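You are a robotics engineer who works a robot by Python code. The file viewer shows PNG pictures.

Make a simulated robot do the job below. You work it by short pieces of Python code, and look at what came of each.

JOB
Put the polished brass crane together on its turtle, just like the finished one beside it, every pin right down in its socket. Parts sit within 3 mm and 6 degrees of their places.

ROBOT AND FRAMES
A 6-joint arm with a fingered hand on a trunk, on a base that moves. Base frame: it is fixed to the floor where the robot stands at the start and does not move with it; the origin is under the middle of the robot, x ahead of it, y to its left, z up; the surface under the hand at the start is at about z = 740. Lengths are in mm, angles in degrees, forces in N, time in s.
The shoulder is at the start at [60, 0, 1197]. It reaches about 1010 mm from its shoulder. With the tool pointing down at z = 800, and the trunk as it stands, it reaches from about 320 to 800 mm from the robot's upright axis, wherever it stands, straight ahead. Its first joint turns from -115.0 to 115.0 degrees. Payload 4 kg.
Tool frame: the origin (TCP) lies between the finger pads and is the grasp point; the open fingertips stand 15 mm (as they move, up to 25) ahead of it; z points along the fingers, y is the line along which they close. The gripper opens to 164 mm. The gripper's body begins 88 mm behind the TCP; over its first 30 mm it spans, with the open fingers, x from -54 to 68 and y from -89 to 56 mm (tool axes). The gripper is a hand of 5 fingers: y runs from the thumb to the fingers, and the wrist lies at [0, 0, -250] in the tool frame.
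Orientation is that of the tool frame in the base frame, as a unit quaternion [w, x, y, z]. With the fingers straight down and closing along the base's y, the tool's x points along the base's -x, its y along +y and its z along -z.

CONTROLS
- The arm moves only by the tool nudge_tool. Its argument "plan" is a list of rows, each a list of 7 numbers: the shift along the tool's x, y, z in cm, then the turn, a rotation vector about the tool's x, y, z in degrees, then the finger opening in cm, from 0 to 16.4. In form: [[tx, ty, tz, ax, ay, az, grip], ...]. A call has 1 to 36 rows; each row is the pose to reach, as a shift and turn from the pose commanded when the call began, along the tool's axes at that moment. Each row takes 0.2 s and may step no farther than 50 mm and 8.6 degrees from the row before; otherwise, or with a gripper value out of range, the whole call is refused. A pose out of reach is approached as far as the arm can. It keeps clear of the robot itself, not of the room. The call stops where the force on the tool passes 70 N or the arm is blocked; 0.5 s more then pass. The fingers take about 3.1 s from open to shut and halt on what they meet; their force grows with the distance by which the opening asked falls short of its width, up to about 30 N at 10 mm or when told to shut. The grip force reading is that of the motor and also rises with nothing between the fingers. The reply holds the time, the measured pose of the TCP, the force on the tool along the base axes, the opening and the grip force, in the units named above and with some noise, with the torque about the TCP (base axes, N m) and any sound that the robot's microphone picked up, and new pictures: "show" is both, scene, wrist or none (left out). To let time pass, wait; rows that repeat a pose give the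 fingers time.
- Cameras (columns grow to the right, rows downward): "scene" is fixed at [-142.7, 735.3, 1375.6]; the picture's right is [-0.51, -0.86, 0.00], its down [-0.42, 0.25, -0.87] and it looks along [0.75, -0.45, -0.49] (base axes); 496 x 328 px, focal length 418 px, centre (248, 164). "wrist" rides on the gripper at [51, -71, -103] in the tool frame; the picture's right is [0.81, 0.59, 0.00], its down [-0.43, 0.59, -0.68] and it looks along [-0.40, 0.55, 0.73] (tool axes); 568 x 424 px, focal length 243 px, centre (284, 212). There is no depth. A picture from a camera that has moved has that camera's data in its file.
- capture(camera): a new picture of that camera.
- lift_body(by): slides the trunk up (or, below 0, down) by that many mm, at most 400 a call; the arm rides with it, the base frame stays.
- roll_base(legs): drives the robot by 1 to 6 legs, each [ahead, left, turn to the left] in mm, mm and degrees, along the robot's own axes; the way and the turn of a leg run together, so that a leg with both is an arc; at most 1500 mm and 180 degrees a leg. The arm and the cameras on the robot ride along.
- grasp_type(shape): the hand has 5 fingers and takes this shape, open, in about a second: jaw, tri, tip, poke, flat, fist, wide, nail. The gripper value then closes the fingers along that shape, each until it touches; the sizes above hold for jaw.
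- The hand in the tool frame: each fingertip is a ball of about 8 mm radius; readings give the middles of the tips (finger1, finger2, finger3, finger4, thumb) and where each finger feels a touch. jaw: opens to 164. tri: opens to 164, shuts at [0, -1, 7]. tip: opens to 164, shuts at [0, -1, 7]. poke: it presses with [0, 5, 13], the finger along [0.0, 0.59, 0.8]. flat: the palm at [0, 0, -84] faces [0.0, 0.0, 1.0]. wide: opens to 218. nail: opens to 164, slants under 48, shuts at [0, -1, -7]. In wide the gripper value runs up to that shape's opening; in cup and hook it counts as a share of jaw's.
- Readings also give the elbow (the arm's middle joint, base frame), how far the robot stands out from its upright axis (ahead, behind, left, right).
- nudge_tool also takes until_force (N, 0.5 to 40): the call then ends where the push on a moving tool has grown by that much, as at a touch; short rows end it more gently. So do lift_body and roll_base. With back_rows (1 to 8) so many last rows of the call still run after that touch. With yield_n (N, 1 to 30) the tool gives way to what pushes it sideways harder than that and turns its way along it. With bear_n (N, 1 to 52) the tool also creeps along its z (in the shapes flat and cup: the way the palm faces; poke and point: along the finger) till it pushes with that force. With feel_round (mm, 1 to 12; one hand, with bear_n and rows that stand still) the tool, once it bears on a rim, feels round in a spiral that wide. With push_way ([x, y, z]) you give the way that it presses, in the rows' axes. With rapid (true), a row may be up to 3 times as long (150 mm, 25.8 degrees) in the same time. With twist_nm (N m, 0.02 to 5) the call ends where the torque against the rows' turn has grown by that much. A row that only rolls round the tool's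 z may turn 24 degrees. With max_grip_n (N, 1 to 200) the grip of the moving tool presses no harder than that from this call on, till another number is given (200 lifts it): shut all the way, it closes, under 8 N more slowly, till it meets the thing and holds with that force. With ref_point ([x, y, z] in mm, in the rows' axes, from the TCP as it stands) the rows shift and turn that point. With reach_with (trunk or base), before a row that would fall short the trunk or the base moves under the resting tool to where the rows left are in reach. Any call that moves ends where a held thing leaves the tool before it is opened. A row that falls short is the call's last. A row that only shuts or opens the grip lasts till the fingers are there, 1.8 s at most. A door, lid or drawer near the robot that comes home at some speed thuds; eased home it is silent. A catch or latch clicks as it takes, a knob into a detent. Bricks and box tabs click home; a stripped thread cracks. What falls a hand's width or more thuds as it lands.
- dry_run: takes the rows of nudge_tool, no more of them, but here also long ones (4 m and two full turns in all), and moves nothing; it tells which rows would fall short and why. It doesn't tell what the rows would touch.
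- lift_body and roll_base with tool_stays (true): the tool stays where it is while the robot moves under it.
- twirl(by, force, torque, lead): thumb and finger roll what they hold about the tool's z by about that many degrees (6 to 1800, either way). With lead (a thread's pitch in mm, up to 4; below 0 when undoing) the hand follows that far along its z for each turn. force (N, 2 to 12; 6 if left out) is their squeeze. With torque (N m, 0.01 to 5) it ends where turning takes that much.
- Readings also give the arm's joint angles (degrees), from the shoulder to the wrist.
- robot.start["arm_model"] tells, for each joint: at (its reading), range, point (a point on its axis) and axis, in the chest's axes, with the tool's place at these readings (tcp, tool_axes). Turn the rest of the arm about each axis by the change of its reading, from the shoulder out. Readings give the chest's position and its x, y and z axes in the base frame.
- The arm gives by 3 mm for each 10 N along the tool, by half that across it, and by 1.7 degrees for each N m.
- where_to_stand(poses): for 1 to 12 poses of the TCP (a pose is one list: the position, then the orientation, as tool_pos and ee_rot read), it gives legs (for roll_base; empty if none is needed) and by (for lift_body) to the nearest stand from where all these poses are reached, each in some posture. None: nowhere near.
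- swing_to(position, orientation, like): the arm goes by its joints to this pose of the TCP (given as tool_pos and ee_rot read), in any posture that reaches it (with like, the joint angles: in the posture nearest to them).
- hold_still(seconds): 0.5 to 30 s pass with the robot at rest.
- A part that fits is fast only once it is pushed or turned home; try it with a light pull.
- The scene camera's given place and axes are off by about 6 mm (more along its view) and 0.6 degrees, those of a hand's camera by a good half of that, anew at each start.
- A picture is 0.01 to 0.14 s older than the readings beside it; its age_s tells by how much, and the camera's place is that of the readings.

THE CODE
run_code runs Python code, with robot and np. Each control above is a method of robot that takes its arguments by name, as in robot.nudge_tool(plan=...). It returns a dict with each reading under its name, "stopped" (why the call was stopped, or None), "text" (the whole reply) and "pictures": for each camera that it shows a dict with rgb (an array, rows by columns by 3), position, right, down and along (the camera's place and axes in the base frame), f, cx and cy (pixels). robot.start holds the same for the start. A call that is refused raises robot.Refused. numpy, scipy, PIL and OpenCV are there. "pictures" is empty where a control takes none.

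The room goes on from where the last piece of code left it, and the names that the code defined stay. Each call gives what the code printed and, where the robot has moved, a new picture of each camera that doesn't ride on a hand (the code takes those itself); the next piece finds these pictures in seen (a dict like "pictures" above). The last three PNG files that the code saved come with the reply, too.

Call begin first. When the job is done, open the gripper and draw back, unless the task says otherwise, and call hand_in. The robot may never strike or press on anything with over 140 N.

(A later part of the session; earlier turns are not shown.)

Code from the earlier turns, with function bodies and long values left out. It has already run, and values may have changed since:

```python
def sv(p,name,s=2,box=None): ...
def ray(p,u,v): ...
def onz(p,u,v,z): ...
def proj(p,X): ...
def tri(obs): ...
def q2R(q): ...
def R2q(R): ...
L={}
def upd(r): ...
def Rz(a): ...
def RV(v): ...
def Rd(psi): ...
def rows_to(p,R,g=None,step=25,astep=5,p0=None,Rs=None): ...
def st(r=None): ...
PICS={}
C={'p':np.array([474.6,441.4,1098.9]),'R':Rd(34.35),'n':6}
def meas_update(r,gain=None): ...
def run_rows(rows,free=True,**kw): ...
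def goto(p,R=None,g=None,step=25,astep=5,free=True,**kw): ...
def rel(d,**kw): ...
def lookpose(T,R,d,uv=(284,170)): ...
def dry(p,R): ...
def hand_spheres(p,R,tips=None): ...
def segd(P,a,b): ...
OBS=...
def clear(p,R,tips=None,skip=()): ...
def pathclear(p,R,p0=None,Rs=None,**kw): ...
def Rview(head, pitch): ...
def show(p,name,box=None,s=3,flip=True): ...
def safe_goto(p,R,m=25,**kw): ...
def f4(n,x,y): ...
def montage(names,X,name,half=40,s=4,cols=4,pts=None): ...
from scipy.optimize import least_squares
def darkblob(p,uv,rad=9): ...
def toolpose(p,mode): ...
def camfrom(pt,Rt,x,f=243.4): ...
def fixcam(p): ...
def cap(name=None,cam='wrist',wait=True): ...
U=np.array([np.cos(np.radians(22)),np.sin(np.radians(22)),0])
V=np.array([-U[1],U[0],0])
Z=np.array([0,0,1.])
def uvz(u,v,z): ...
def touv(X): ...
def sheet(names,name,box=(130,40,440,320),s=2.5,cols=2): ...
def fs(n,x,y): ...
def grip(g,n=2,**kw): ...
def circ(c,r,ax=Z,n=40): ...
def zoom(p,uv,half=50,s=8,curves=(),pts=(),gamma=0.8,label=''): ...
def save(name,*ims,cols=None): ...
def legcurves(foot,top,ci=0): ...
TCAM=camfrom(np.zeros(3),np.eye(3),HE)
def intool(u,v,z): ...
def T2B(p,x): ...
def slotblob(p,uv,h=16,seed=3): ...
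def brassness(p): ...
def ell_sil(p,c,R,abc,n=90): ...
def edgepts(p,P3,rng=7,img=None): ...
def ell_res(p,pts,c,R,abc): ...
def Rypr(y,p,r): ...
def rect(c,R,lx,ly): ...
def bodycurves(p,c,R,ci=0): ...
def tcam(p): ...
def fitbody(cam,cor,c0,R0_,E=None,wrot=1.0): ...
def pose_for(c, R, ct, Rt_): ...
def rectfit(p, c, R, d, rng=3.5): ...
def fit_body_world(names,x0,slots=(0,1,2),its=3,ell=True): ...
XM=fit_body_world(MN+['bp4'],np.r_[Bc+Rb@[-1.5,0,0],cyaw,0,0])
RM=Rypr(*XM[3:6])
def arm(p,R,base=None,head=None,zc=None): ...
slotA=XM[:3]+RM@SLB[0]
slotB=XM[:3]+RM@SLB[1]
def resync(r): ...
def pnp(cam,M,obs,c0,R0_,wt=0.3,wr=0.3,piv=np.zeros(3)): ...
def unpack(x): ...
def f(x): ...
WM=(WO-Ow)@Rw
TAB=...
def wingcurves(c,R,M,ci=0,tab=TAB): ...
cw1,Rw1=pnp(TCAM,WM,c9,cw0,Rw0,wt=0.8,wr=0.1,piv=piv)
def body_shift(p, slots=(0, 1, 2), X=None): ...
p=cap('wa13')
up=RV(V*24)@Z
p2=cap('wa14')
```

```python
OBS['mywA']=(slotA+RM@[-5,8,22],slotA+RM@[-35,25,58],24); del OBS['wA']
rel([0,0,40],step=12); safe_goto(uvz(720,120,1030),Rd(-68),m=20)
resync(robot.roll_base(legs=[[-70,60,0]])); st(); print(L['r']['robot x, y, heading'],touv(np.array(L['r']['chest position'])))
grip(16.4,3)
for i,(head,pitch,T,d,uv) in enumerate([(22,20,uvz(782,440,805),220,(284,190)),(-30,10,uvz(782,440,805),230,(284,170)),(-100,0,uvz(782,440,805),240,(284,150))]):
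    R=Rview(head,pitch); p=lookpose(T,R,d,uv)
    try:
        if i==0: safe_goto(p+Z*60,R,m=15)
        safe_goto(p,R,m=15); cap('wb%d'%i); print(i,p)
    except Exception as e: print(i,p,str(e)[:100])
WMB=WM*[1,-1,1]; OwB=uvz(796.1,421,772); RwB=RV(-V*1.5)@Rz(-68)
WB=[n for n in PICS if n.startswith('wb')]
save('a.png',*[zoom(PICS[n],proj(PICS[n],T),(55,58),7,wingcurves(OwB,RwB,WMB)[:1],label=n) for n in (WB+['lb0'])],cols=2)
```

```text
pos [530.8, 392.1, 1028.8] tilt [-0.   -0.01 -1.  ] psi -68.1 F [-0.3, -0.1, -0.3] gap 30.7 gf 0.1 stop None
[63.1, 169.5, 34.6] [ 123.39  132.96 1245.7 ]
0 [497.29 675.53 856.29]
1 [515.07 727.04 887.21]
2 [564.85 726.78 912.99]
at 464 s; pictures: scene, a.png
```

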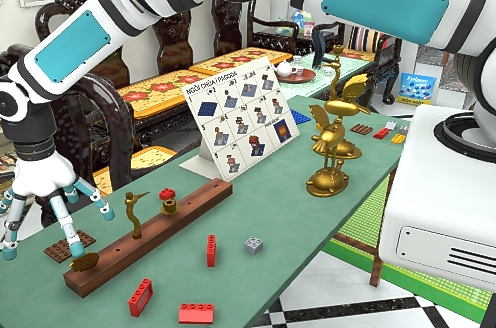

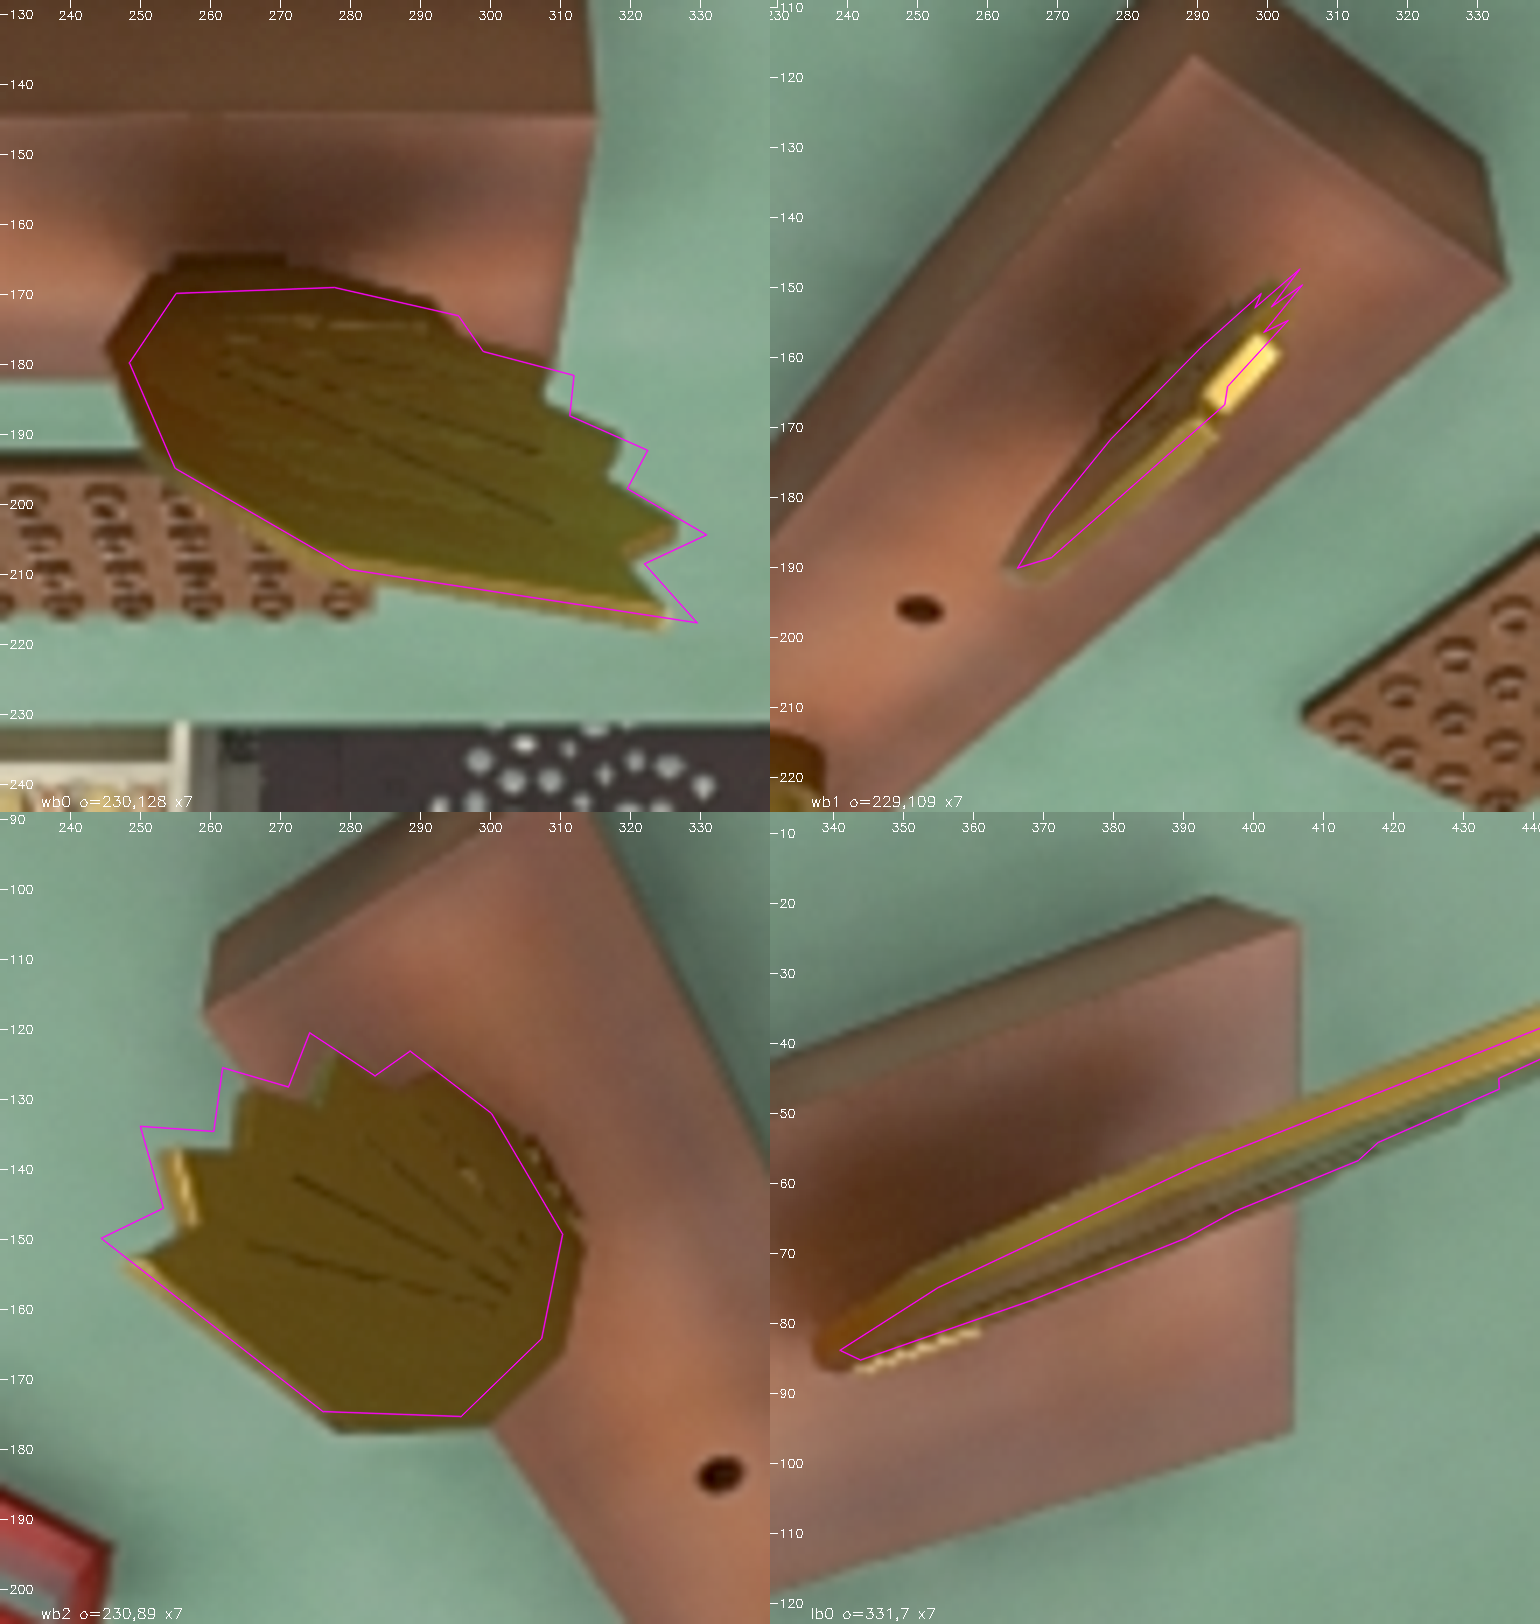

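```python
cb2_={0:(585,1248),1:(565,1352),2:(490,1424),3:(345,1428),4:(138,1256),5:(197,1224),6:(178,1149),7:(236,1152),8:(245,1090),9:(322,1104),10:(338,1058),11:(402,1086),12:(433,1070),17:(292,1176),19:(245,1243)}
cb2_={k:(np.array(v)-[0,812])/7+[230,89] for k,v in cb2_.items()}
cb0={0:(152,274),1:(104,347),2:(146,452),3:(341,551),4:(664,608),5:(619,549),6:(678,520),7:(606,472),8:(622,433),9:(544,399),11:(454,330),12:(433,299),13:(311,264)}
cb0={k:np.array(v)/7+[230,128] for k,v in cb0.items()}
nA=np.linalg.svd(WM-WM.mean(0))[2][2]; nA*=np.sign(nA[1]); nB=nA*[1,-1,1]; print(nA)
WMBo=WMB+nB*3.3
def multi_pnp(items,c0,R0_,wt=0.1,wr=0.1):
    def f(x):
        R=R0_@RV(x[3:6]); out=[]
        for i,(q,M,ob) in enumerate(items):
            dx=x[6+3*i:9+3*i]; ks=list(ob); out+=list((proj(q,c0+x[:3]+dx+M[ks]@R.T)-np.array([ob[k] for k in ks])).ravel())+list(dx/0.6*0.5)
        return np.r_[out,x[:3]*wt,x[3:6]*wr]
    s=least_squares(f,np.zeros(6+3*len(items)),loss='soft_l1',f_scale=0.6); print(s.x[:6],s.x[6:],'rms',np.sqrt(np.mean(s.fun**2))); return c0+s.x[:3],R0_@RV(s.x[3:6])
OwB,RwB=multi_pnp([(PICS['wb2'],WMB,cb2_),(PICS['wb0'],WMBo,cb0)],uvz(796.1,418,772),RV(-V*1.5)@Rz(-68)); print(touv(OwB))
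for a in[(174,255),(287,255)]: print(touv(onz(PICS['wb0'],a[0]/7+230,a[1]/7+128,772)))
n=RwB@nB    # outward normal
yt=-n; zt=-(Z-n*(Z@n)); zt/=np.linalg.norm(zt); RgB=np.array([np.cross(yt,zt),yt,zt]).T@RV([0,-8,0])
m0=np.array([-14,0,35.]); m0[1]=(nB@WMB.mean(0)+1.7-nB[0]*m0[0]-nB[2]*m0[2])/nB[1]; pinchB=OwB+RwB@m0; print(m0,touv(pinchB))
pB=pinchB-RgB@np.array([0,-0.3,5]); grip(3.0,3)
for tp in(None,[[89,-29,5],[6,9,7],[-6,9,7],[-89,-29,5],[0,-10,7]]):
    P,r_=hand_spheres(pB,RgB,tp); print({k:round((segd(P,a,b)-r_-q_).min()) for k,(a,b,q_) in OBS.items() if (segd(P,a,b)-r_-q_).min()<45}, touv(P[7]),touv(P[31]))
print(arm(pB,RgB),dry(pB,RgB)[:30])
rel([0,0,30]); goto(pB-zt*110,RgB,step=15,astep=4); goto(pB-zt*65,RgB,step=10,until_force=3); p=cap('wb3'); st()
save('a.png',zoom(p,(290,160),(90,75),7,wingcurves(OwB,RwB,WMBo)[:1]))
```

```text
[ 0.02  0.92 -0.39]
[ 1.32 -0.14 -0.27 -0.73 -0.08  0.15] [ 0.34 -0.26  0.06 -0.31  0.26 -0.07] rms 0.5708513631899244
[797.27 417.38 771.73]
[793.64 410.18 772.  ]
[793.66 426.23 772.  ]
[-14.   -14.55  35.  ] [782.22 431.39 806.51]
{'rackbar': 17, 'neck': 33, 'wB': -12} [746.28 542.57 791.54] [738.25 320.48 821.16]
{'rackbar': 16, 'neck': 34, 'wB': -24} [758.91 519.04 783.72] [752.89 342.6  806.44]
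(626, 25) every row is in reach
fingerti
pos [538.1, 681.6, 872.4] tilt [ 0.42  0.03 -0.91] psi -66.7 F [-0.35, -0.19, 0.26] gap 29.0 gf 0.1 stop None
at 476 s; pictures: scene, a.png
```

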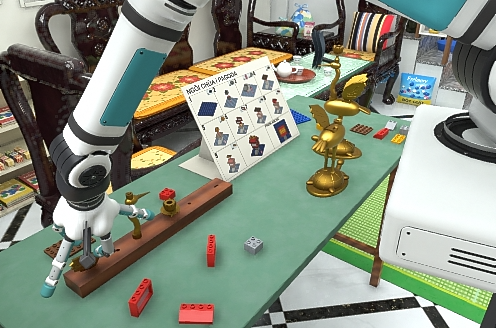

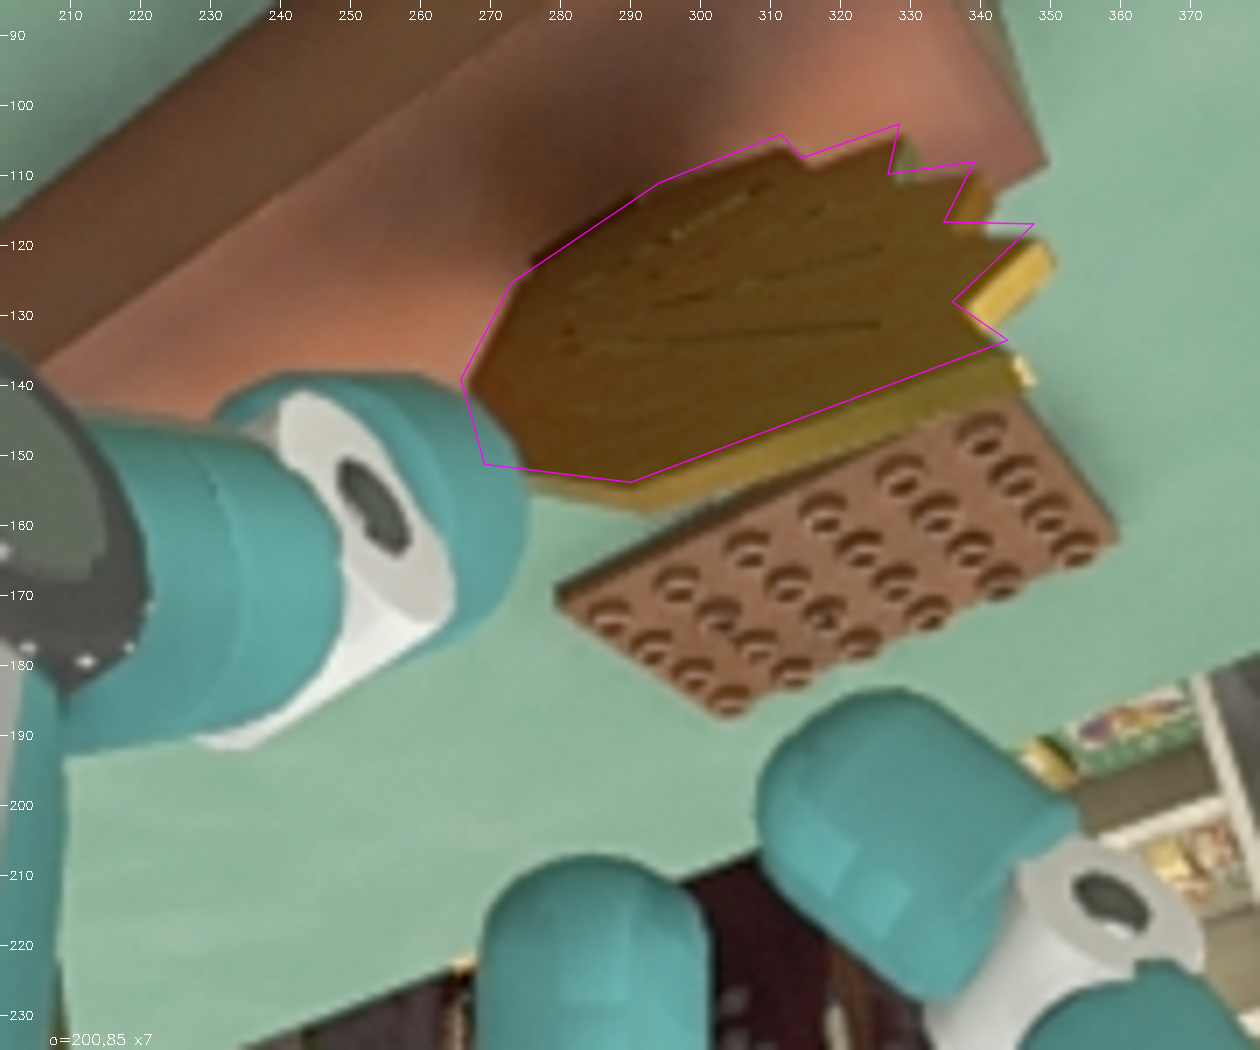

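```python
goto(pB+yt*0.8,RgB,step=5,until_force=3); p=cap('wb4'); st(); print(L['r'].get('touch'))
grip(1.1,2); r=grip(0.0,3,max_grip_n=18); p1=cap('wb5'); st(); print(L['r'].get('touch'))
F=np.array(L['r']['mean force'])
if np.linalg.norm(F)<5:
    rel([0,0,8],step=2,until_force=4); st(); rel([0,0,24],step=4,until_force=4); p2=cap('wb6'); st(); print(L['r'].get('touch'))
    cw0=p['Rt'].T@(OwB-p['pt']); Rw0=p['Rt'].T@RwB
    save('a.png',zoom(tcam(p),(310,190),(75,65),8,wingcurves(cw0,Rw0,WMBo)[:1]))
    save('b.png',zoom(tcam(p2),(310,185),(75,65),8,wingcurves(cw0,Rw0,WMBo)))
```

```text
pos [562.8, 693.0, 811.8] tilt [ 0.42  0.03 -0.91] psi -66.7 F [0.31, -0.19, 0.09] gap 29.0 gf 0.1 stop None
None
pos [562.8, 692.7, 811.5] tilt [ 0.42  0.03 -0.91] psi -66.7 F [1.01, -0.6, -0.2] gap 1.5 gf 18.0 stop None
[None, [3.8, 4.1, 6.4], [-4.0, 4.1, 6.3], None, [-0.1, -1.7, 5.7]]
pos [562.3, 694.3, 819.1] tilt [ 0.42  0.02 -0.91] psi -66.7 F [0.5, -0.2, -1.5] gap 1.5 gf 18.0 stop None
pos [564.7, 694.9, 844.1] tilt [ 0.42  0.03 -0.91] psi -66.7 F [0.18, -0.15, -1.39] gap 1.5 gf 17.8 stop None
[None, [2.7, 4.2, 7.1], [-3.9, 4.1, 7.0], None, [0.3, -2.1, 6.2]]
at 487 s; pictures: scene, a.png, b.png
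```

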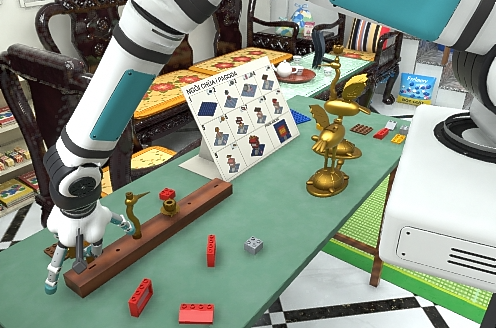

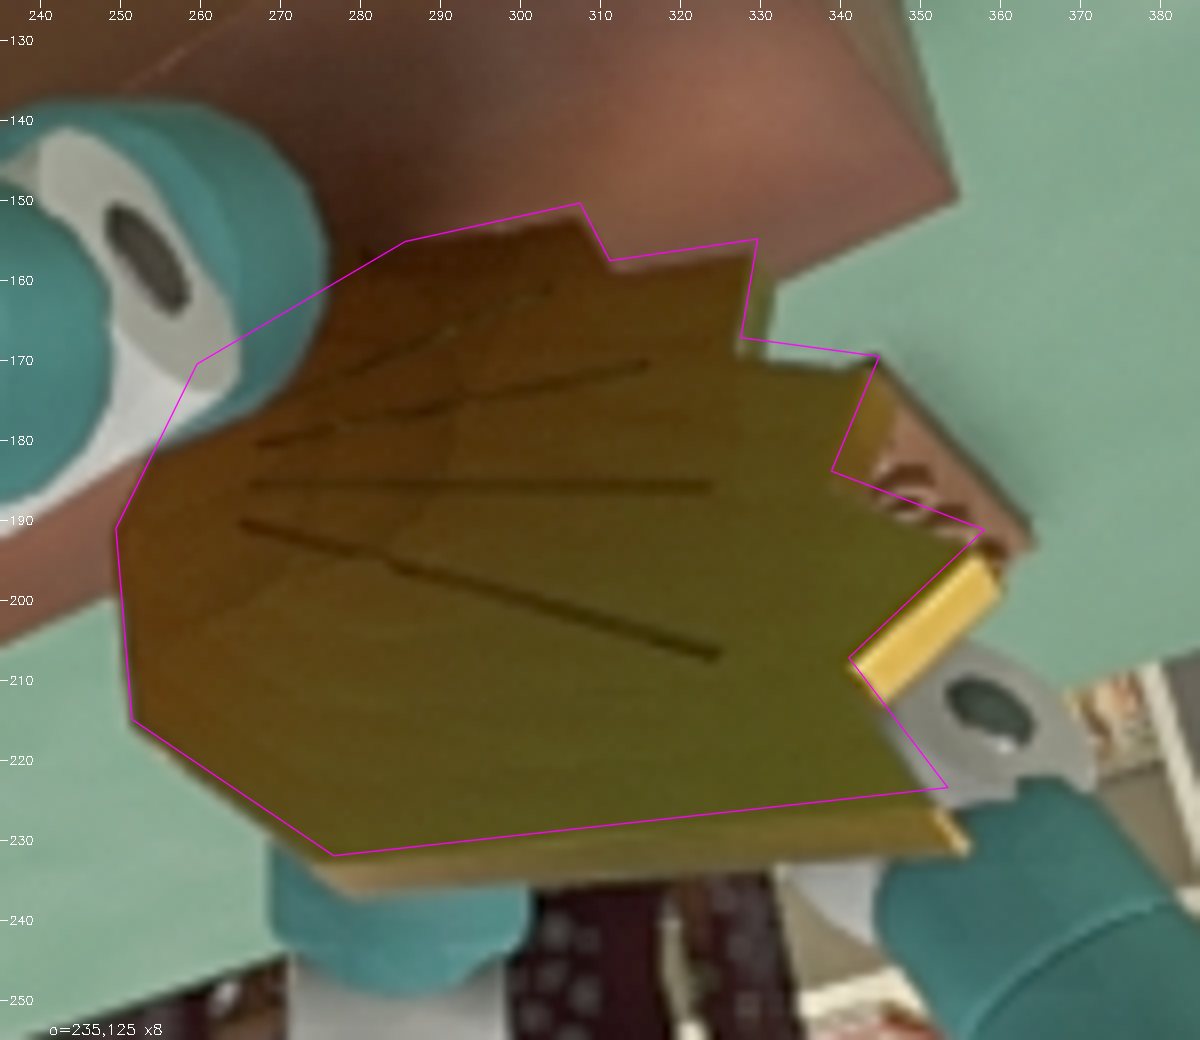

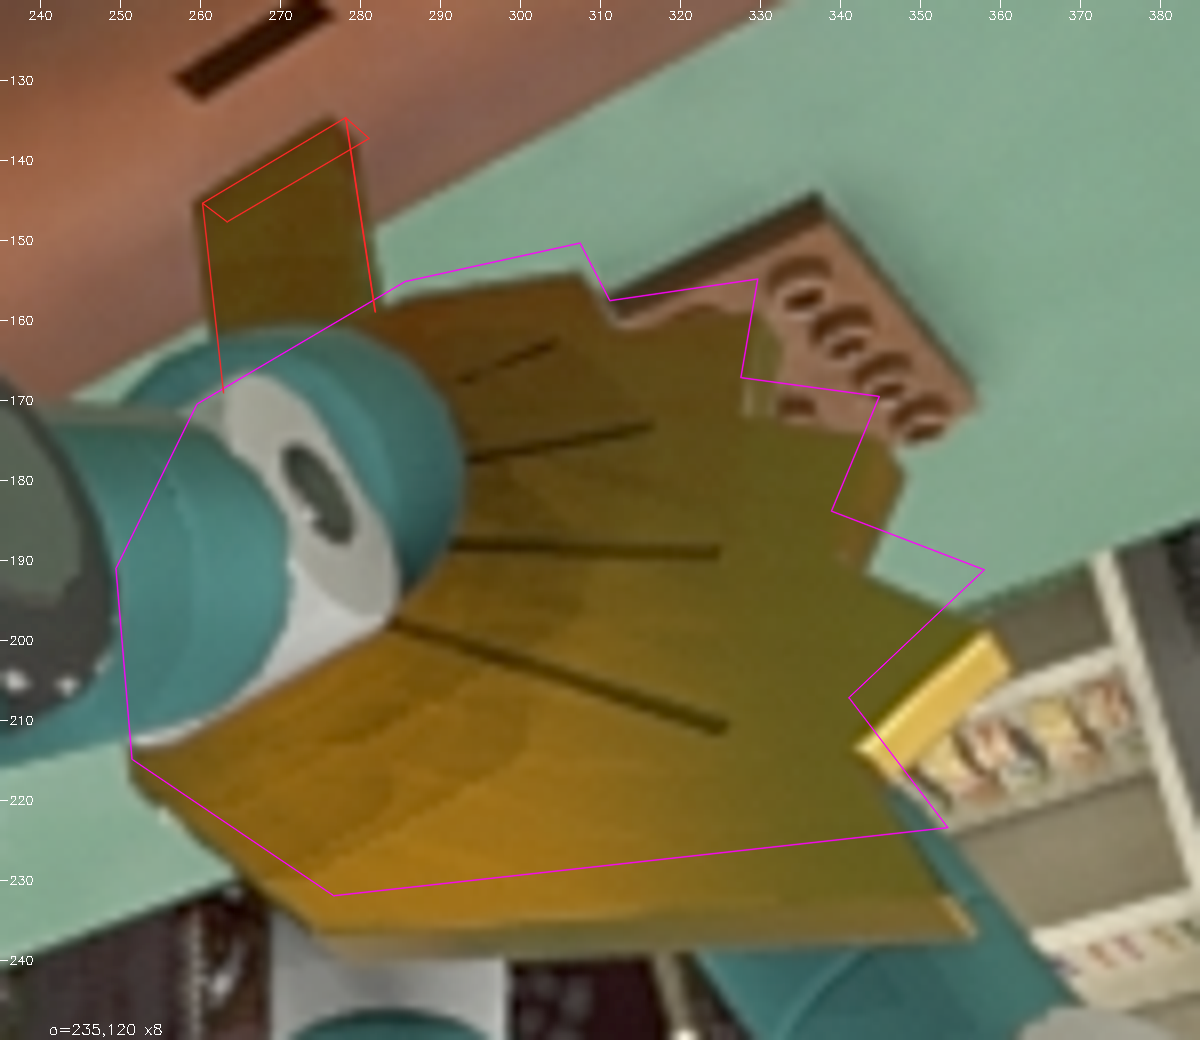

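```python
c4b={1:(113,530),2:(128,724),3:(322,858),4:(930,808),5:(846,664),6:(978,546),7:(828,483),8:(863,373),9:(737,357),10:(752,253),11:(612,273),12:(578,217),15:(650,363),17:(713,487),19:(720,656),14:(255,445),16:(250,484),18:(241,524)}
c4b={k:np.array(v)/8+[235,125] for k,v in c4b.items()}
piv=Rw0.T@(np.array([0,0,6])-cw0)
cw0b,Rw0b=pnp(TCAM,WMBo,c4b,cw0,Rw0,wt=0.8,wr=0.8,piv=piv)
pw,Rww=pose_for(slotB+Z*50,RM,cw0b,Rw0b); print(pw,arm(pw,Rww),arm(pw-Z*50,Rww))
P,r_=hand_spheres(pw-Z*50,Rww); print({k:round((segd(P,a,b)-r_-q_).min()) for k,(a,b,q_) in OBS.items() if (segd(P,a,b)-r_-q_).min()<60})
goto(C['p']+Z*70-U*50,step=12); goto(uvz(640,200,1050),step=20); print(pathclear(pw+Z*35,Rww),dry(pw+Z*35,Rww)[:40],dry(pw-Z*50,Rww)[:40])
```

```text
pnp [-0.69  0.27  0.05  0.39  0.53 -0.48] rms 0.45949197454462626
[ 584.68   31.37 1014.9 ] (409, 15) (412, 11)
{'legs': 49, 'mybody': 27, 'mywA': 5}
('mywA', 46) every row is in reach
fingertips at the  every row is in reach
fingertips at the
at 493 s; pictures: scene
```

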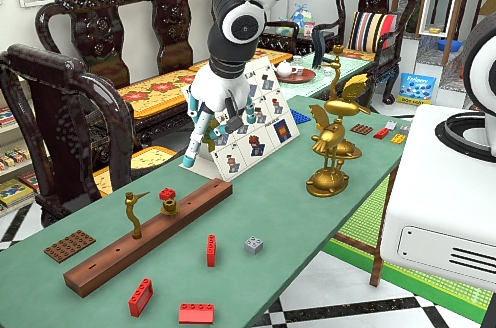

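```python
resync(robot.lift_body(by=-80)); goto(uvz(620,60,1055),step=20); print(arm(pw,Rww),arm(pw-Z*50,Rww),pathclear(pw+Z*35,Rww))
goto(pw+Z*35,Rww,step=15,astep=3); goto(pw,Rww,step=7,until_force=3); upd(robot.hold_still(seconds=1.5)); p=cap('wb7'); st(); print(L['r']['joint angles'])
save('a.png',zoom(p,(295,170),(80,75),8,wingcurves(T2B(p,cw0b),p['Rt']@Rw0b,WMBo)+bodycurves(p,XM[:3],RM,1)[1:]))
```

```text
(417, 24) (411, 18) ('mywA', 45)
pos [585.5, 33.9, 1015.3] tilt [ 0.41  0.   -0.91] psi -66.0 F [-0.22, 0.27, -1.42] gap 1.5 gf 18.0 stop None
[59.0, 9.5, 0.0, 126.4, 24.9, 24.2, -67.8]
at 506 s; pictures: scene, a.png
```

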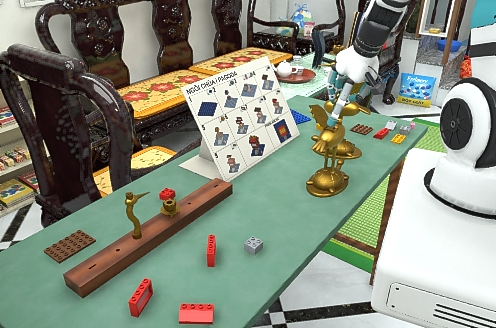

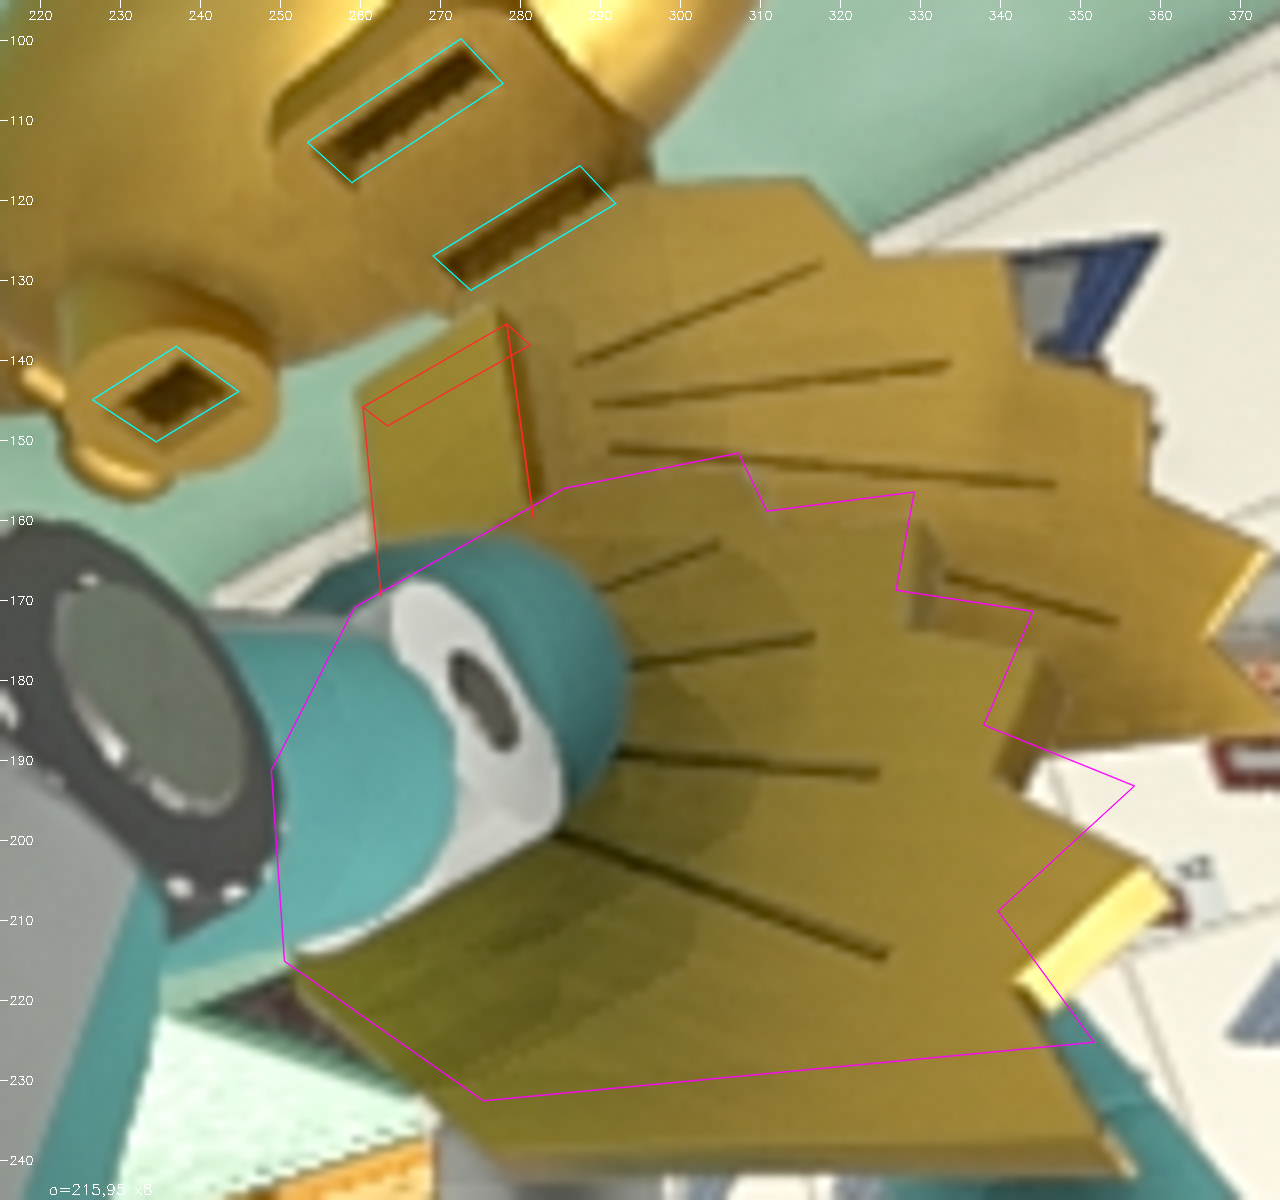

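```python
c6b={2:(128,778),3:(313,930),4:(940,900),5:(851,748),6:(985,630),7:(833,560),8:(872,437),9:(741,416),10:(752,308),11:(617,322),12:(580,271),15:(653,426),17:(720,552),19:(727,727)}
c6b={k:np.array(v)/8+[235,120] for k,v in c6b.items()}
c7b={3:(490,1148),4:(1101,1133),5:(1011,975),6:(1142,862),7:(995,785),8:(1036,650),9:(904,625),10:(915,515),15:(815,636),17:(879,773),19:(888,957)}
c7b={k:np.array(v)/8+[215,95] for k,v in c7b.items()}
def onplane(cam,uv,c,R,y):
    o,d=ray(cam,*uv); o=R.T@(o-c); d=R.T@d; return o+d*(y-o[1])/d[1]
for ob,tb in[(c6b,np.array([(191,205),(328,116)])/8+[235,120]),(c7b,np.array([(352,391),(493,304)])/8+[215,95])]:
    c_,R_=pnp(TCAM,WMBo,ob,cw0b,Rw0b,wt=0.6,wr=0.05,piv=piv)
    print([onplane(TCAM,t,c_,R_,-2.6) for t in tb])
print('tab outer face at rack level',[RwB.T@(uvz(793.65,v,772)-OwB) for v in(410.2,426.2)])
```

```text
pnp [-0.18  0.36 -1.28 -1.2   0.71 -0.12] rms 0.6064779884752857
[array([  8.63,  -2.6 , -17.67]), array([ -6.99,  -2.6 , -18.86])]
pnp [-0.47  0.61 -1.03 -3.59  1.64 -0.15] rms 0.45901749862047864
[array([  7.56,  -2.6 , -16.47]), array([ -8.21,  -2.6 , -17.4 ])]
tab outer face at rack level [array([ 7.17, -3.64,  0.31]), array([-8.83, -3.59,  0.33])]
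at 506 s; pictures: none, as the robot has not moved
```

```python
cw1,Rw1=c_,R_
tipw=cw1+Rw1@np.array([-0.3,-0.8,-17])
d=body_shift(p,(1,2)); off=C['p']-p['pt']
pw,Rww=pose_for(slotB+d+RM[:,2]*5,RM,tipw,Rw1)
goto(pw+off+Z*15,Rww,step=5,astep=1.5,until_force=3,free=False); goto(pw+off,Rww,step=4,until_force=2,free=False); upd(robot.hold_still(seconds=1.5)); p=cap('wb8'); st(); d=body_shift(p,(2,))
TABB=TAB+[-0.3,-0.8,1]
print('tip over slot',RM.T@(T2B(p,tipw)-slotB-d))
save('a.png',zoom(p,(272,143),(35,30),16,[wingcurves(T2B(p,cw1),p['Rt']@Rw1,WMBo,tab=TABB)[1]]+bodycurves(p,XM[:3]+d,RM,1)[1:]),)
save('b.png',zoom(p,(295,175),(80,75),6,wingcurves(T2B(p,cw1),p['Rt']@Rw1,WMBo)[:1]))
```

```text
body shift [2.19 0.28 0.  ] res 0.204100287330889 7
pos [588.1, 29.3, 985.8] tilt [ 0.47  0.   -0.89] psi -64.7 F [0.36, -0.08, -1.05] gap 1.4 gf 17.8 stop None
body shift [1.32 1.23 0.  ] res 0.14386964852199488 4
tip over slot [ 2.97 -0.1   5.15]
at 510 s; pictures: scene, a.png, b.png
```

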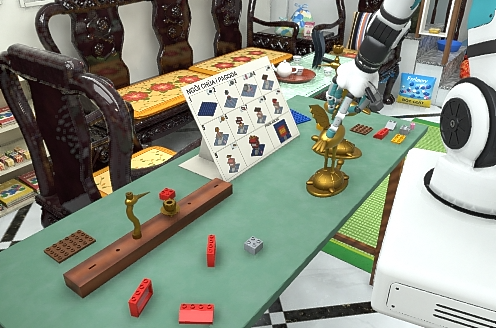

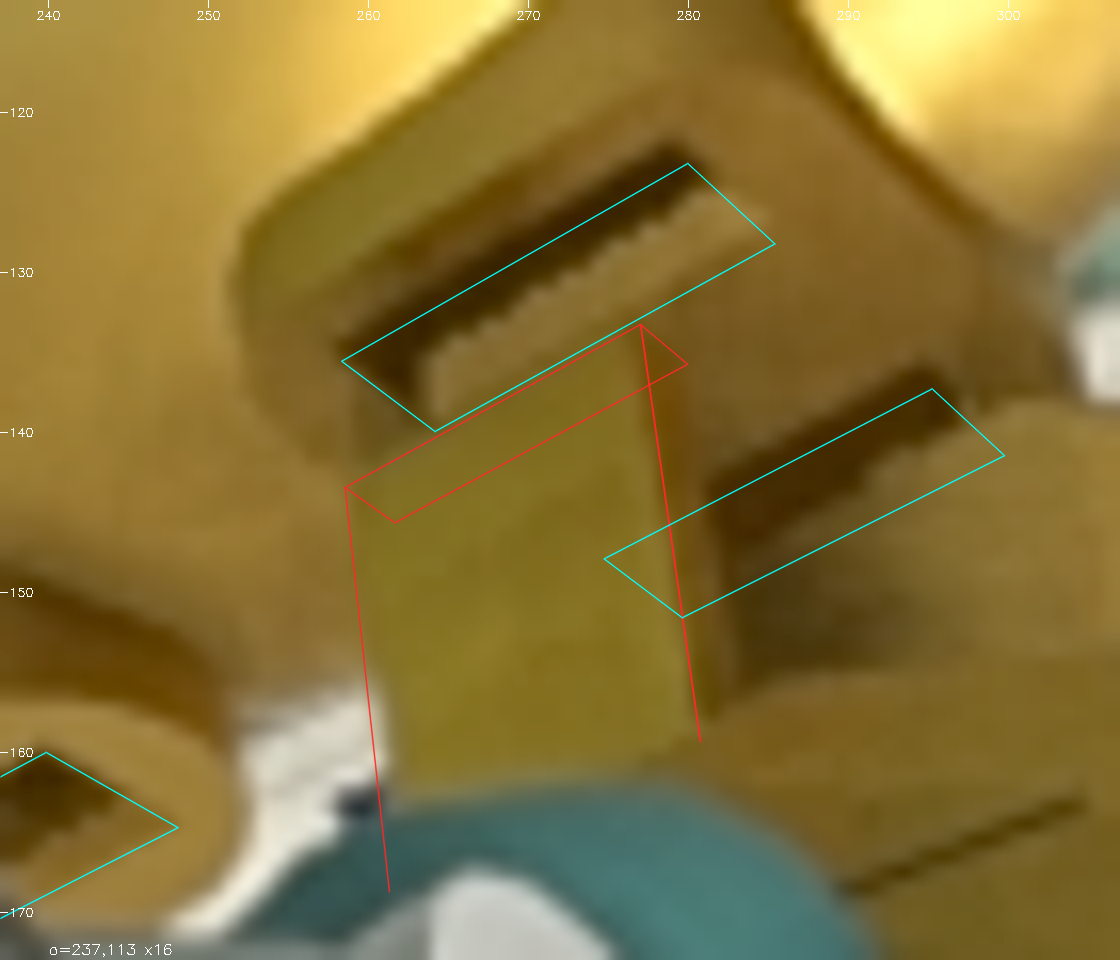

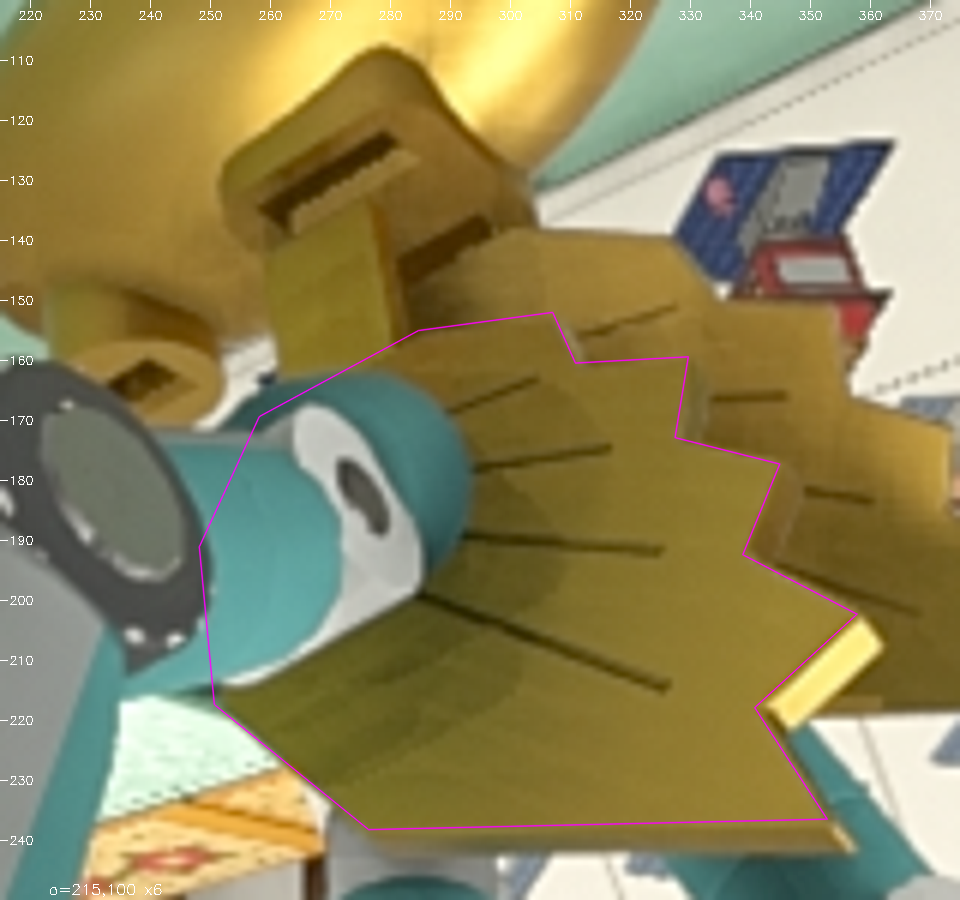

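```python
sc=np.array([(335,345),(680,137),(772,217),(428,418)])/16+[237,113]
Ps=np.array([onz(p,*a,slotB[2]) for a in sc]); print((Ps-slotB)@RM); sm=Ps.mean(0); print('seen slot - model',RM.T@(sm-slotB))
e=RM.T@(T2B(p,tipw)-sm); print('tip - seen slot',e)
print('cmd tip - model slot',RM.T@(C['p']+C['R']@tipw-slotB), 'tool tip',RM.T@(p['tp']+p['tR']@tipw-slotB))
```

```text
[[  8.5   -2.64  -0.14]
 [-10.9   -3.44   0.15]
 [-11.11   3.37   0.18]
 [  8.6    4.25  -0.12]]
seen slot - model [-1.23  0.39  0.02]
tip - seen slot [3.55 1.2  5.15]
cmd tip - model slot [1.55 1.97 4.26] tool tip [3.57 1.81 5.27]
at 510 s; pictures: none, as the robot has not moved
```

```python
rel(RM@[-3.3,-1.3,-1.5],step=1.5,until_force=2,free=False); upd(robot.hold_still(seconds=1)); p=cap('wb9'); st()
save('a.png',zoom(p,(272,143),(35,30),16,[wingcurves(T2B(p,cw1),p['Rt']@Rw1,WMBo,tab=TABB)[1],(rect(T2B(p,tipw)-RM[:,2]*3.6,RM,19,6.9),1)]),)
```

```text
pos [584.5, 34.7, 982.6] tilt [ 0.47  0.   -0.89] psi -64.7 F [-0.51, 0.33, -0.78] gap 1.3 gf 18.2 stop None
at 513 s; pictures: scene, a.png
```

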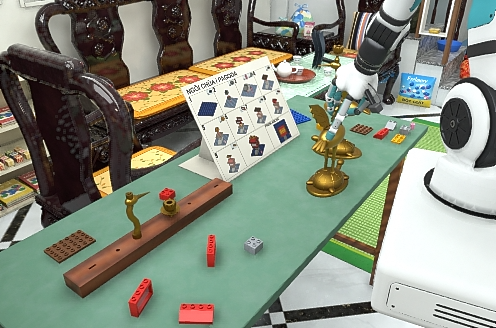

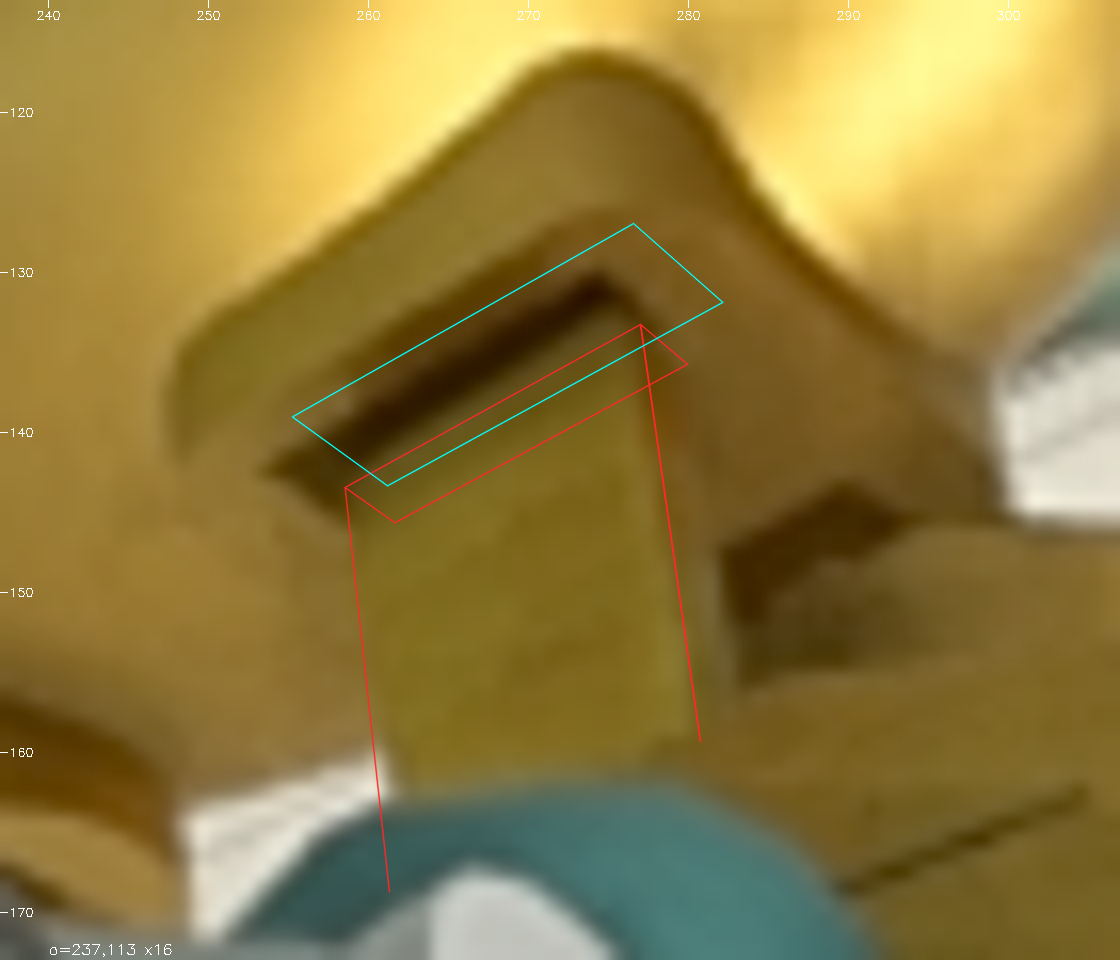

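```python
sc=np.array([(255,470),(603,270)])/16+[237,113]
Ps=np.array([onz(p,*a,slotB[2]) for a in sc]); sm=Ps.mean(0)+RM[:,1]*3.42; print('seen slot - model',RM.T@(sm-slotB))
e=RM.T@(T2B(p,tipw)-sm); print('tip - seen slot',e)
print('cmd tip - model slot',RM.T@(C['p']+C['R']@tipw-slotB), 'tool tip',RM.T@(p['tp']+p['tR']@tipw-slotB))
```

```text
seen slot - model [ 0.64  1.38 -0.02]
tip - seen slot [-2.72 -0.86  2.89]
cmd tip - model slot [-1.75  0.67  2.76] tool tip [-2.83  0.51  2.17]
at 513 s; pictures: none, as the robot has not moved
```

```python
ims=[]
for i in range(3):
    upd(robot.hold_still(seconds=0.6+0.17*i)); q=cap(wait=False); ims.append(zoom(q,(268,137),(22,18),10,[(rect(T2B(q,tipw)-RM[:,2]*2.9,RM,19,6.9),1)]))
rel(RM@[1.8,0.5,0],step=1,until_force=2,free=False); st()
for i in range(3):
    upd(robot.hold_still(seconds=0.6+0.17*i)); q=cap(wait=False); ims.append(zoom(q,(268,137),(22,18),10,[(rect(T2B(q,tipw)-RM[:,2]*2.9,RM,19,6.9),1)]))
st(); save('a.png',*ims,cols=3)
```

```text
pos [585.6, 32.6, 983.1] tilt [ 0.47  0.   -0.89] psi -64.7 F [0.1, -0.6, -1.4] gap 0.9 gf 18.2 stop None
pos [585.6, 32.6, 983.1] tilt [ 0.47  0.   -0.89] psi -64.7 F [0.07, -0.21, -0.84] gap 0.8 gf 18.0 stop None
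at 518 s; pictures: scene, a.png
```

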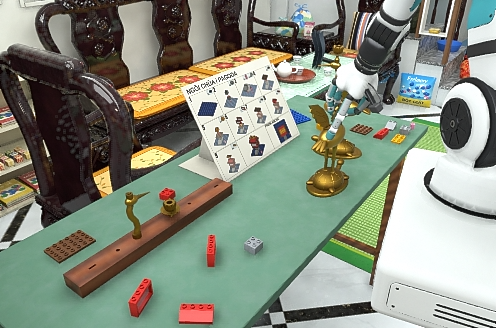

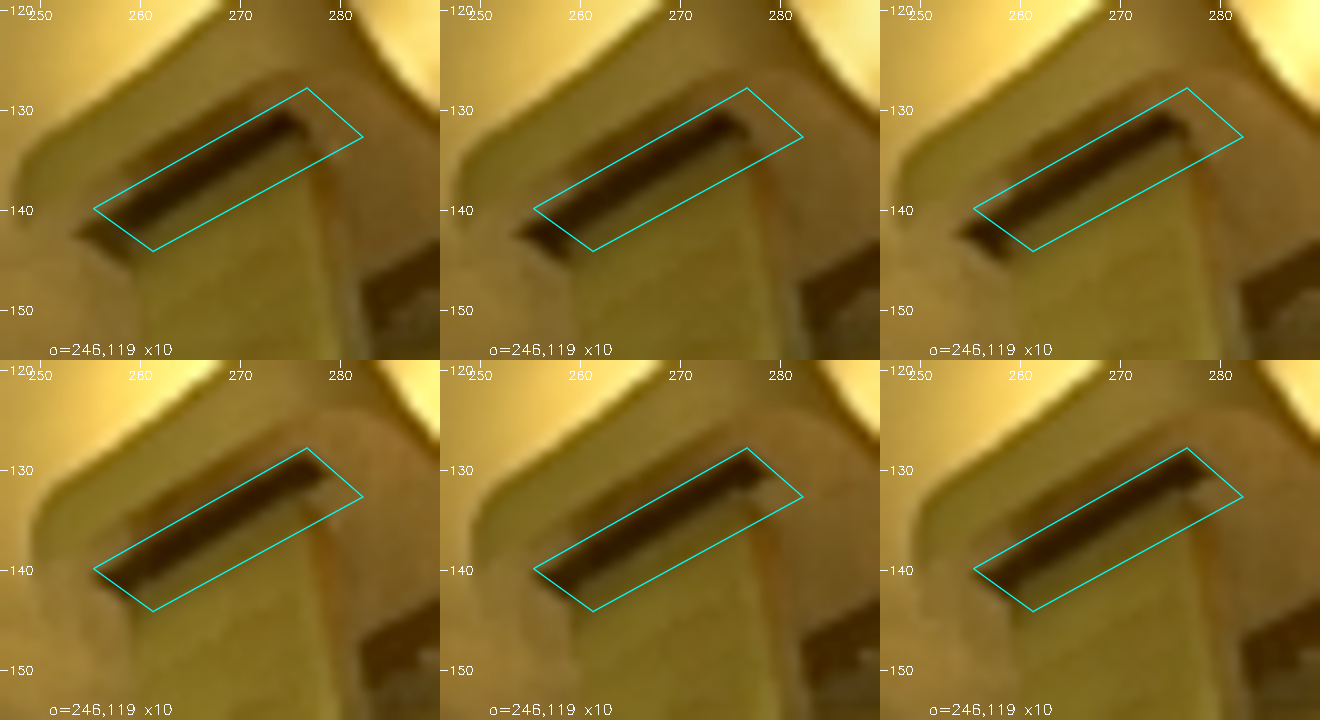

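```python
r=rel(RM@[0.2,0.3,-10],step=1.2,until_force=2,free=False); p=cap('wb10'); st(); print('root over slot',RM.T@(T2B(p,cw1)-slotB))
save('a.png',zoom(p,(290,170),(70,65),8,wingcurves(T2B(p,cw1),p['Rt']@Rw1,WMBo)[:1]+bodycurves(p,XM[:3],RM,1)[1:]))
```

```text
pos [586.4, 33.0, 972.6] tilt [ 0.47  0.   -0.89] psi -64.7 F [-0.15, 0.21, -0.91] gap 0.8 gf 17.5 stop None
root over slot [0.34 2.08 9.62]
at 521 s; pictures: scene, a.png
```

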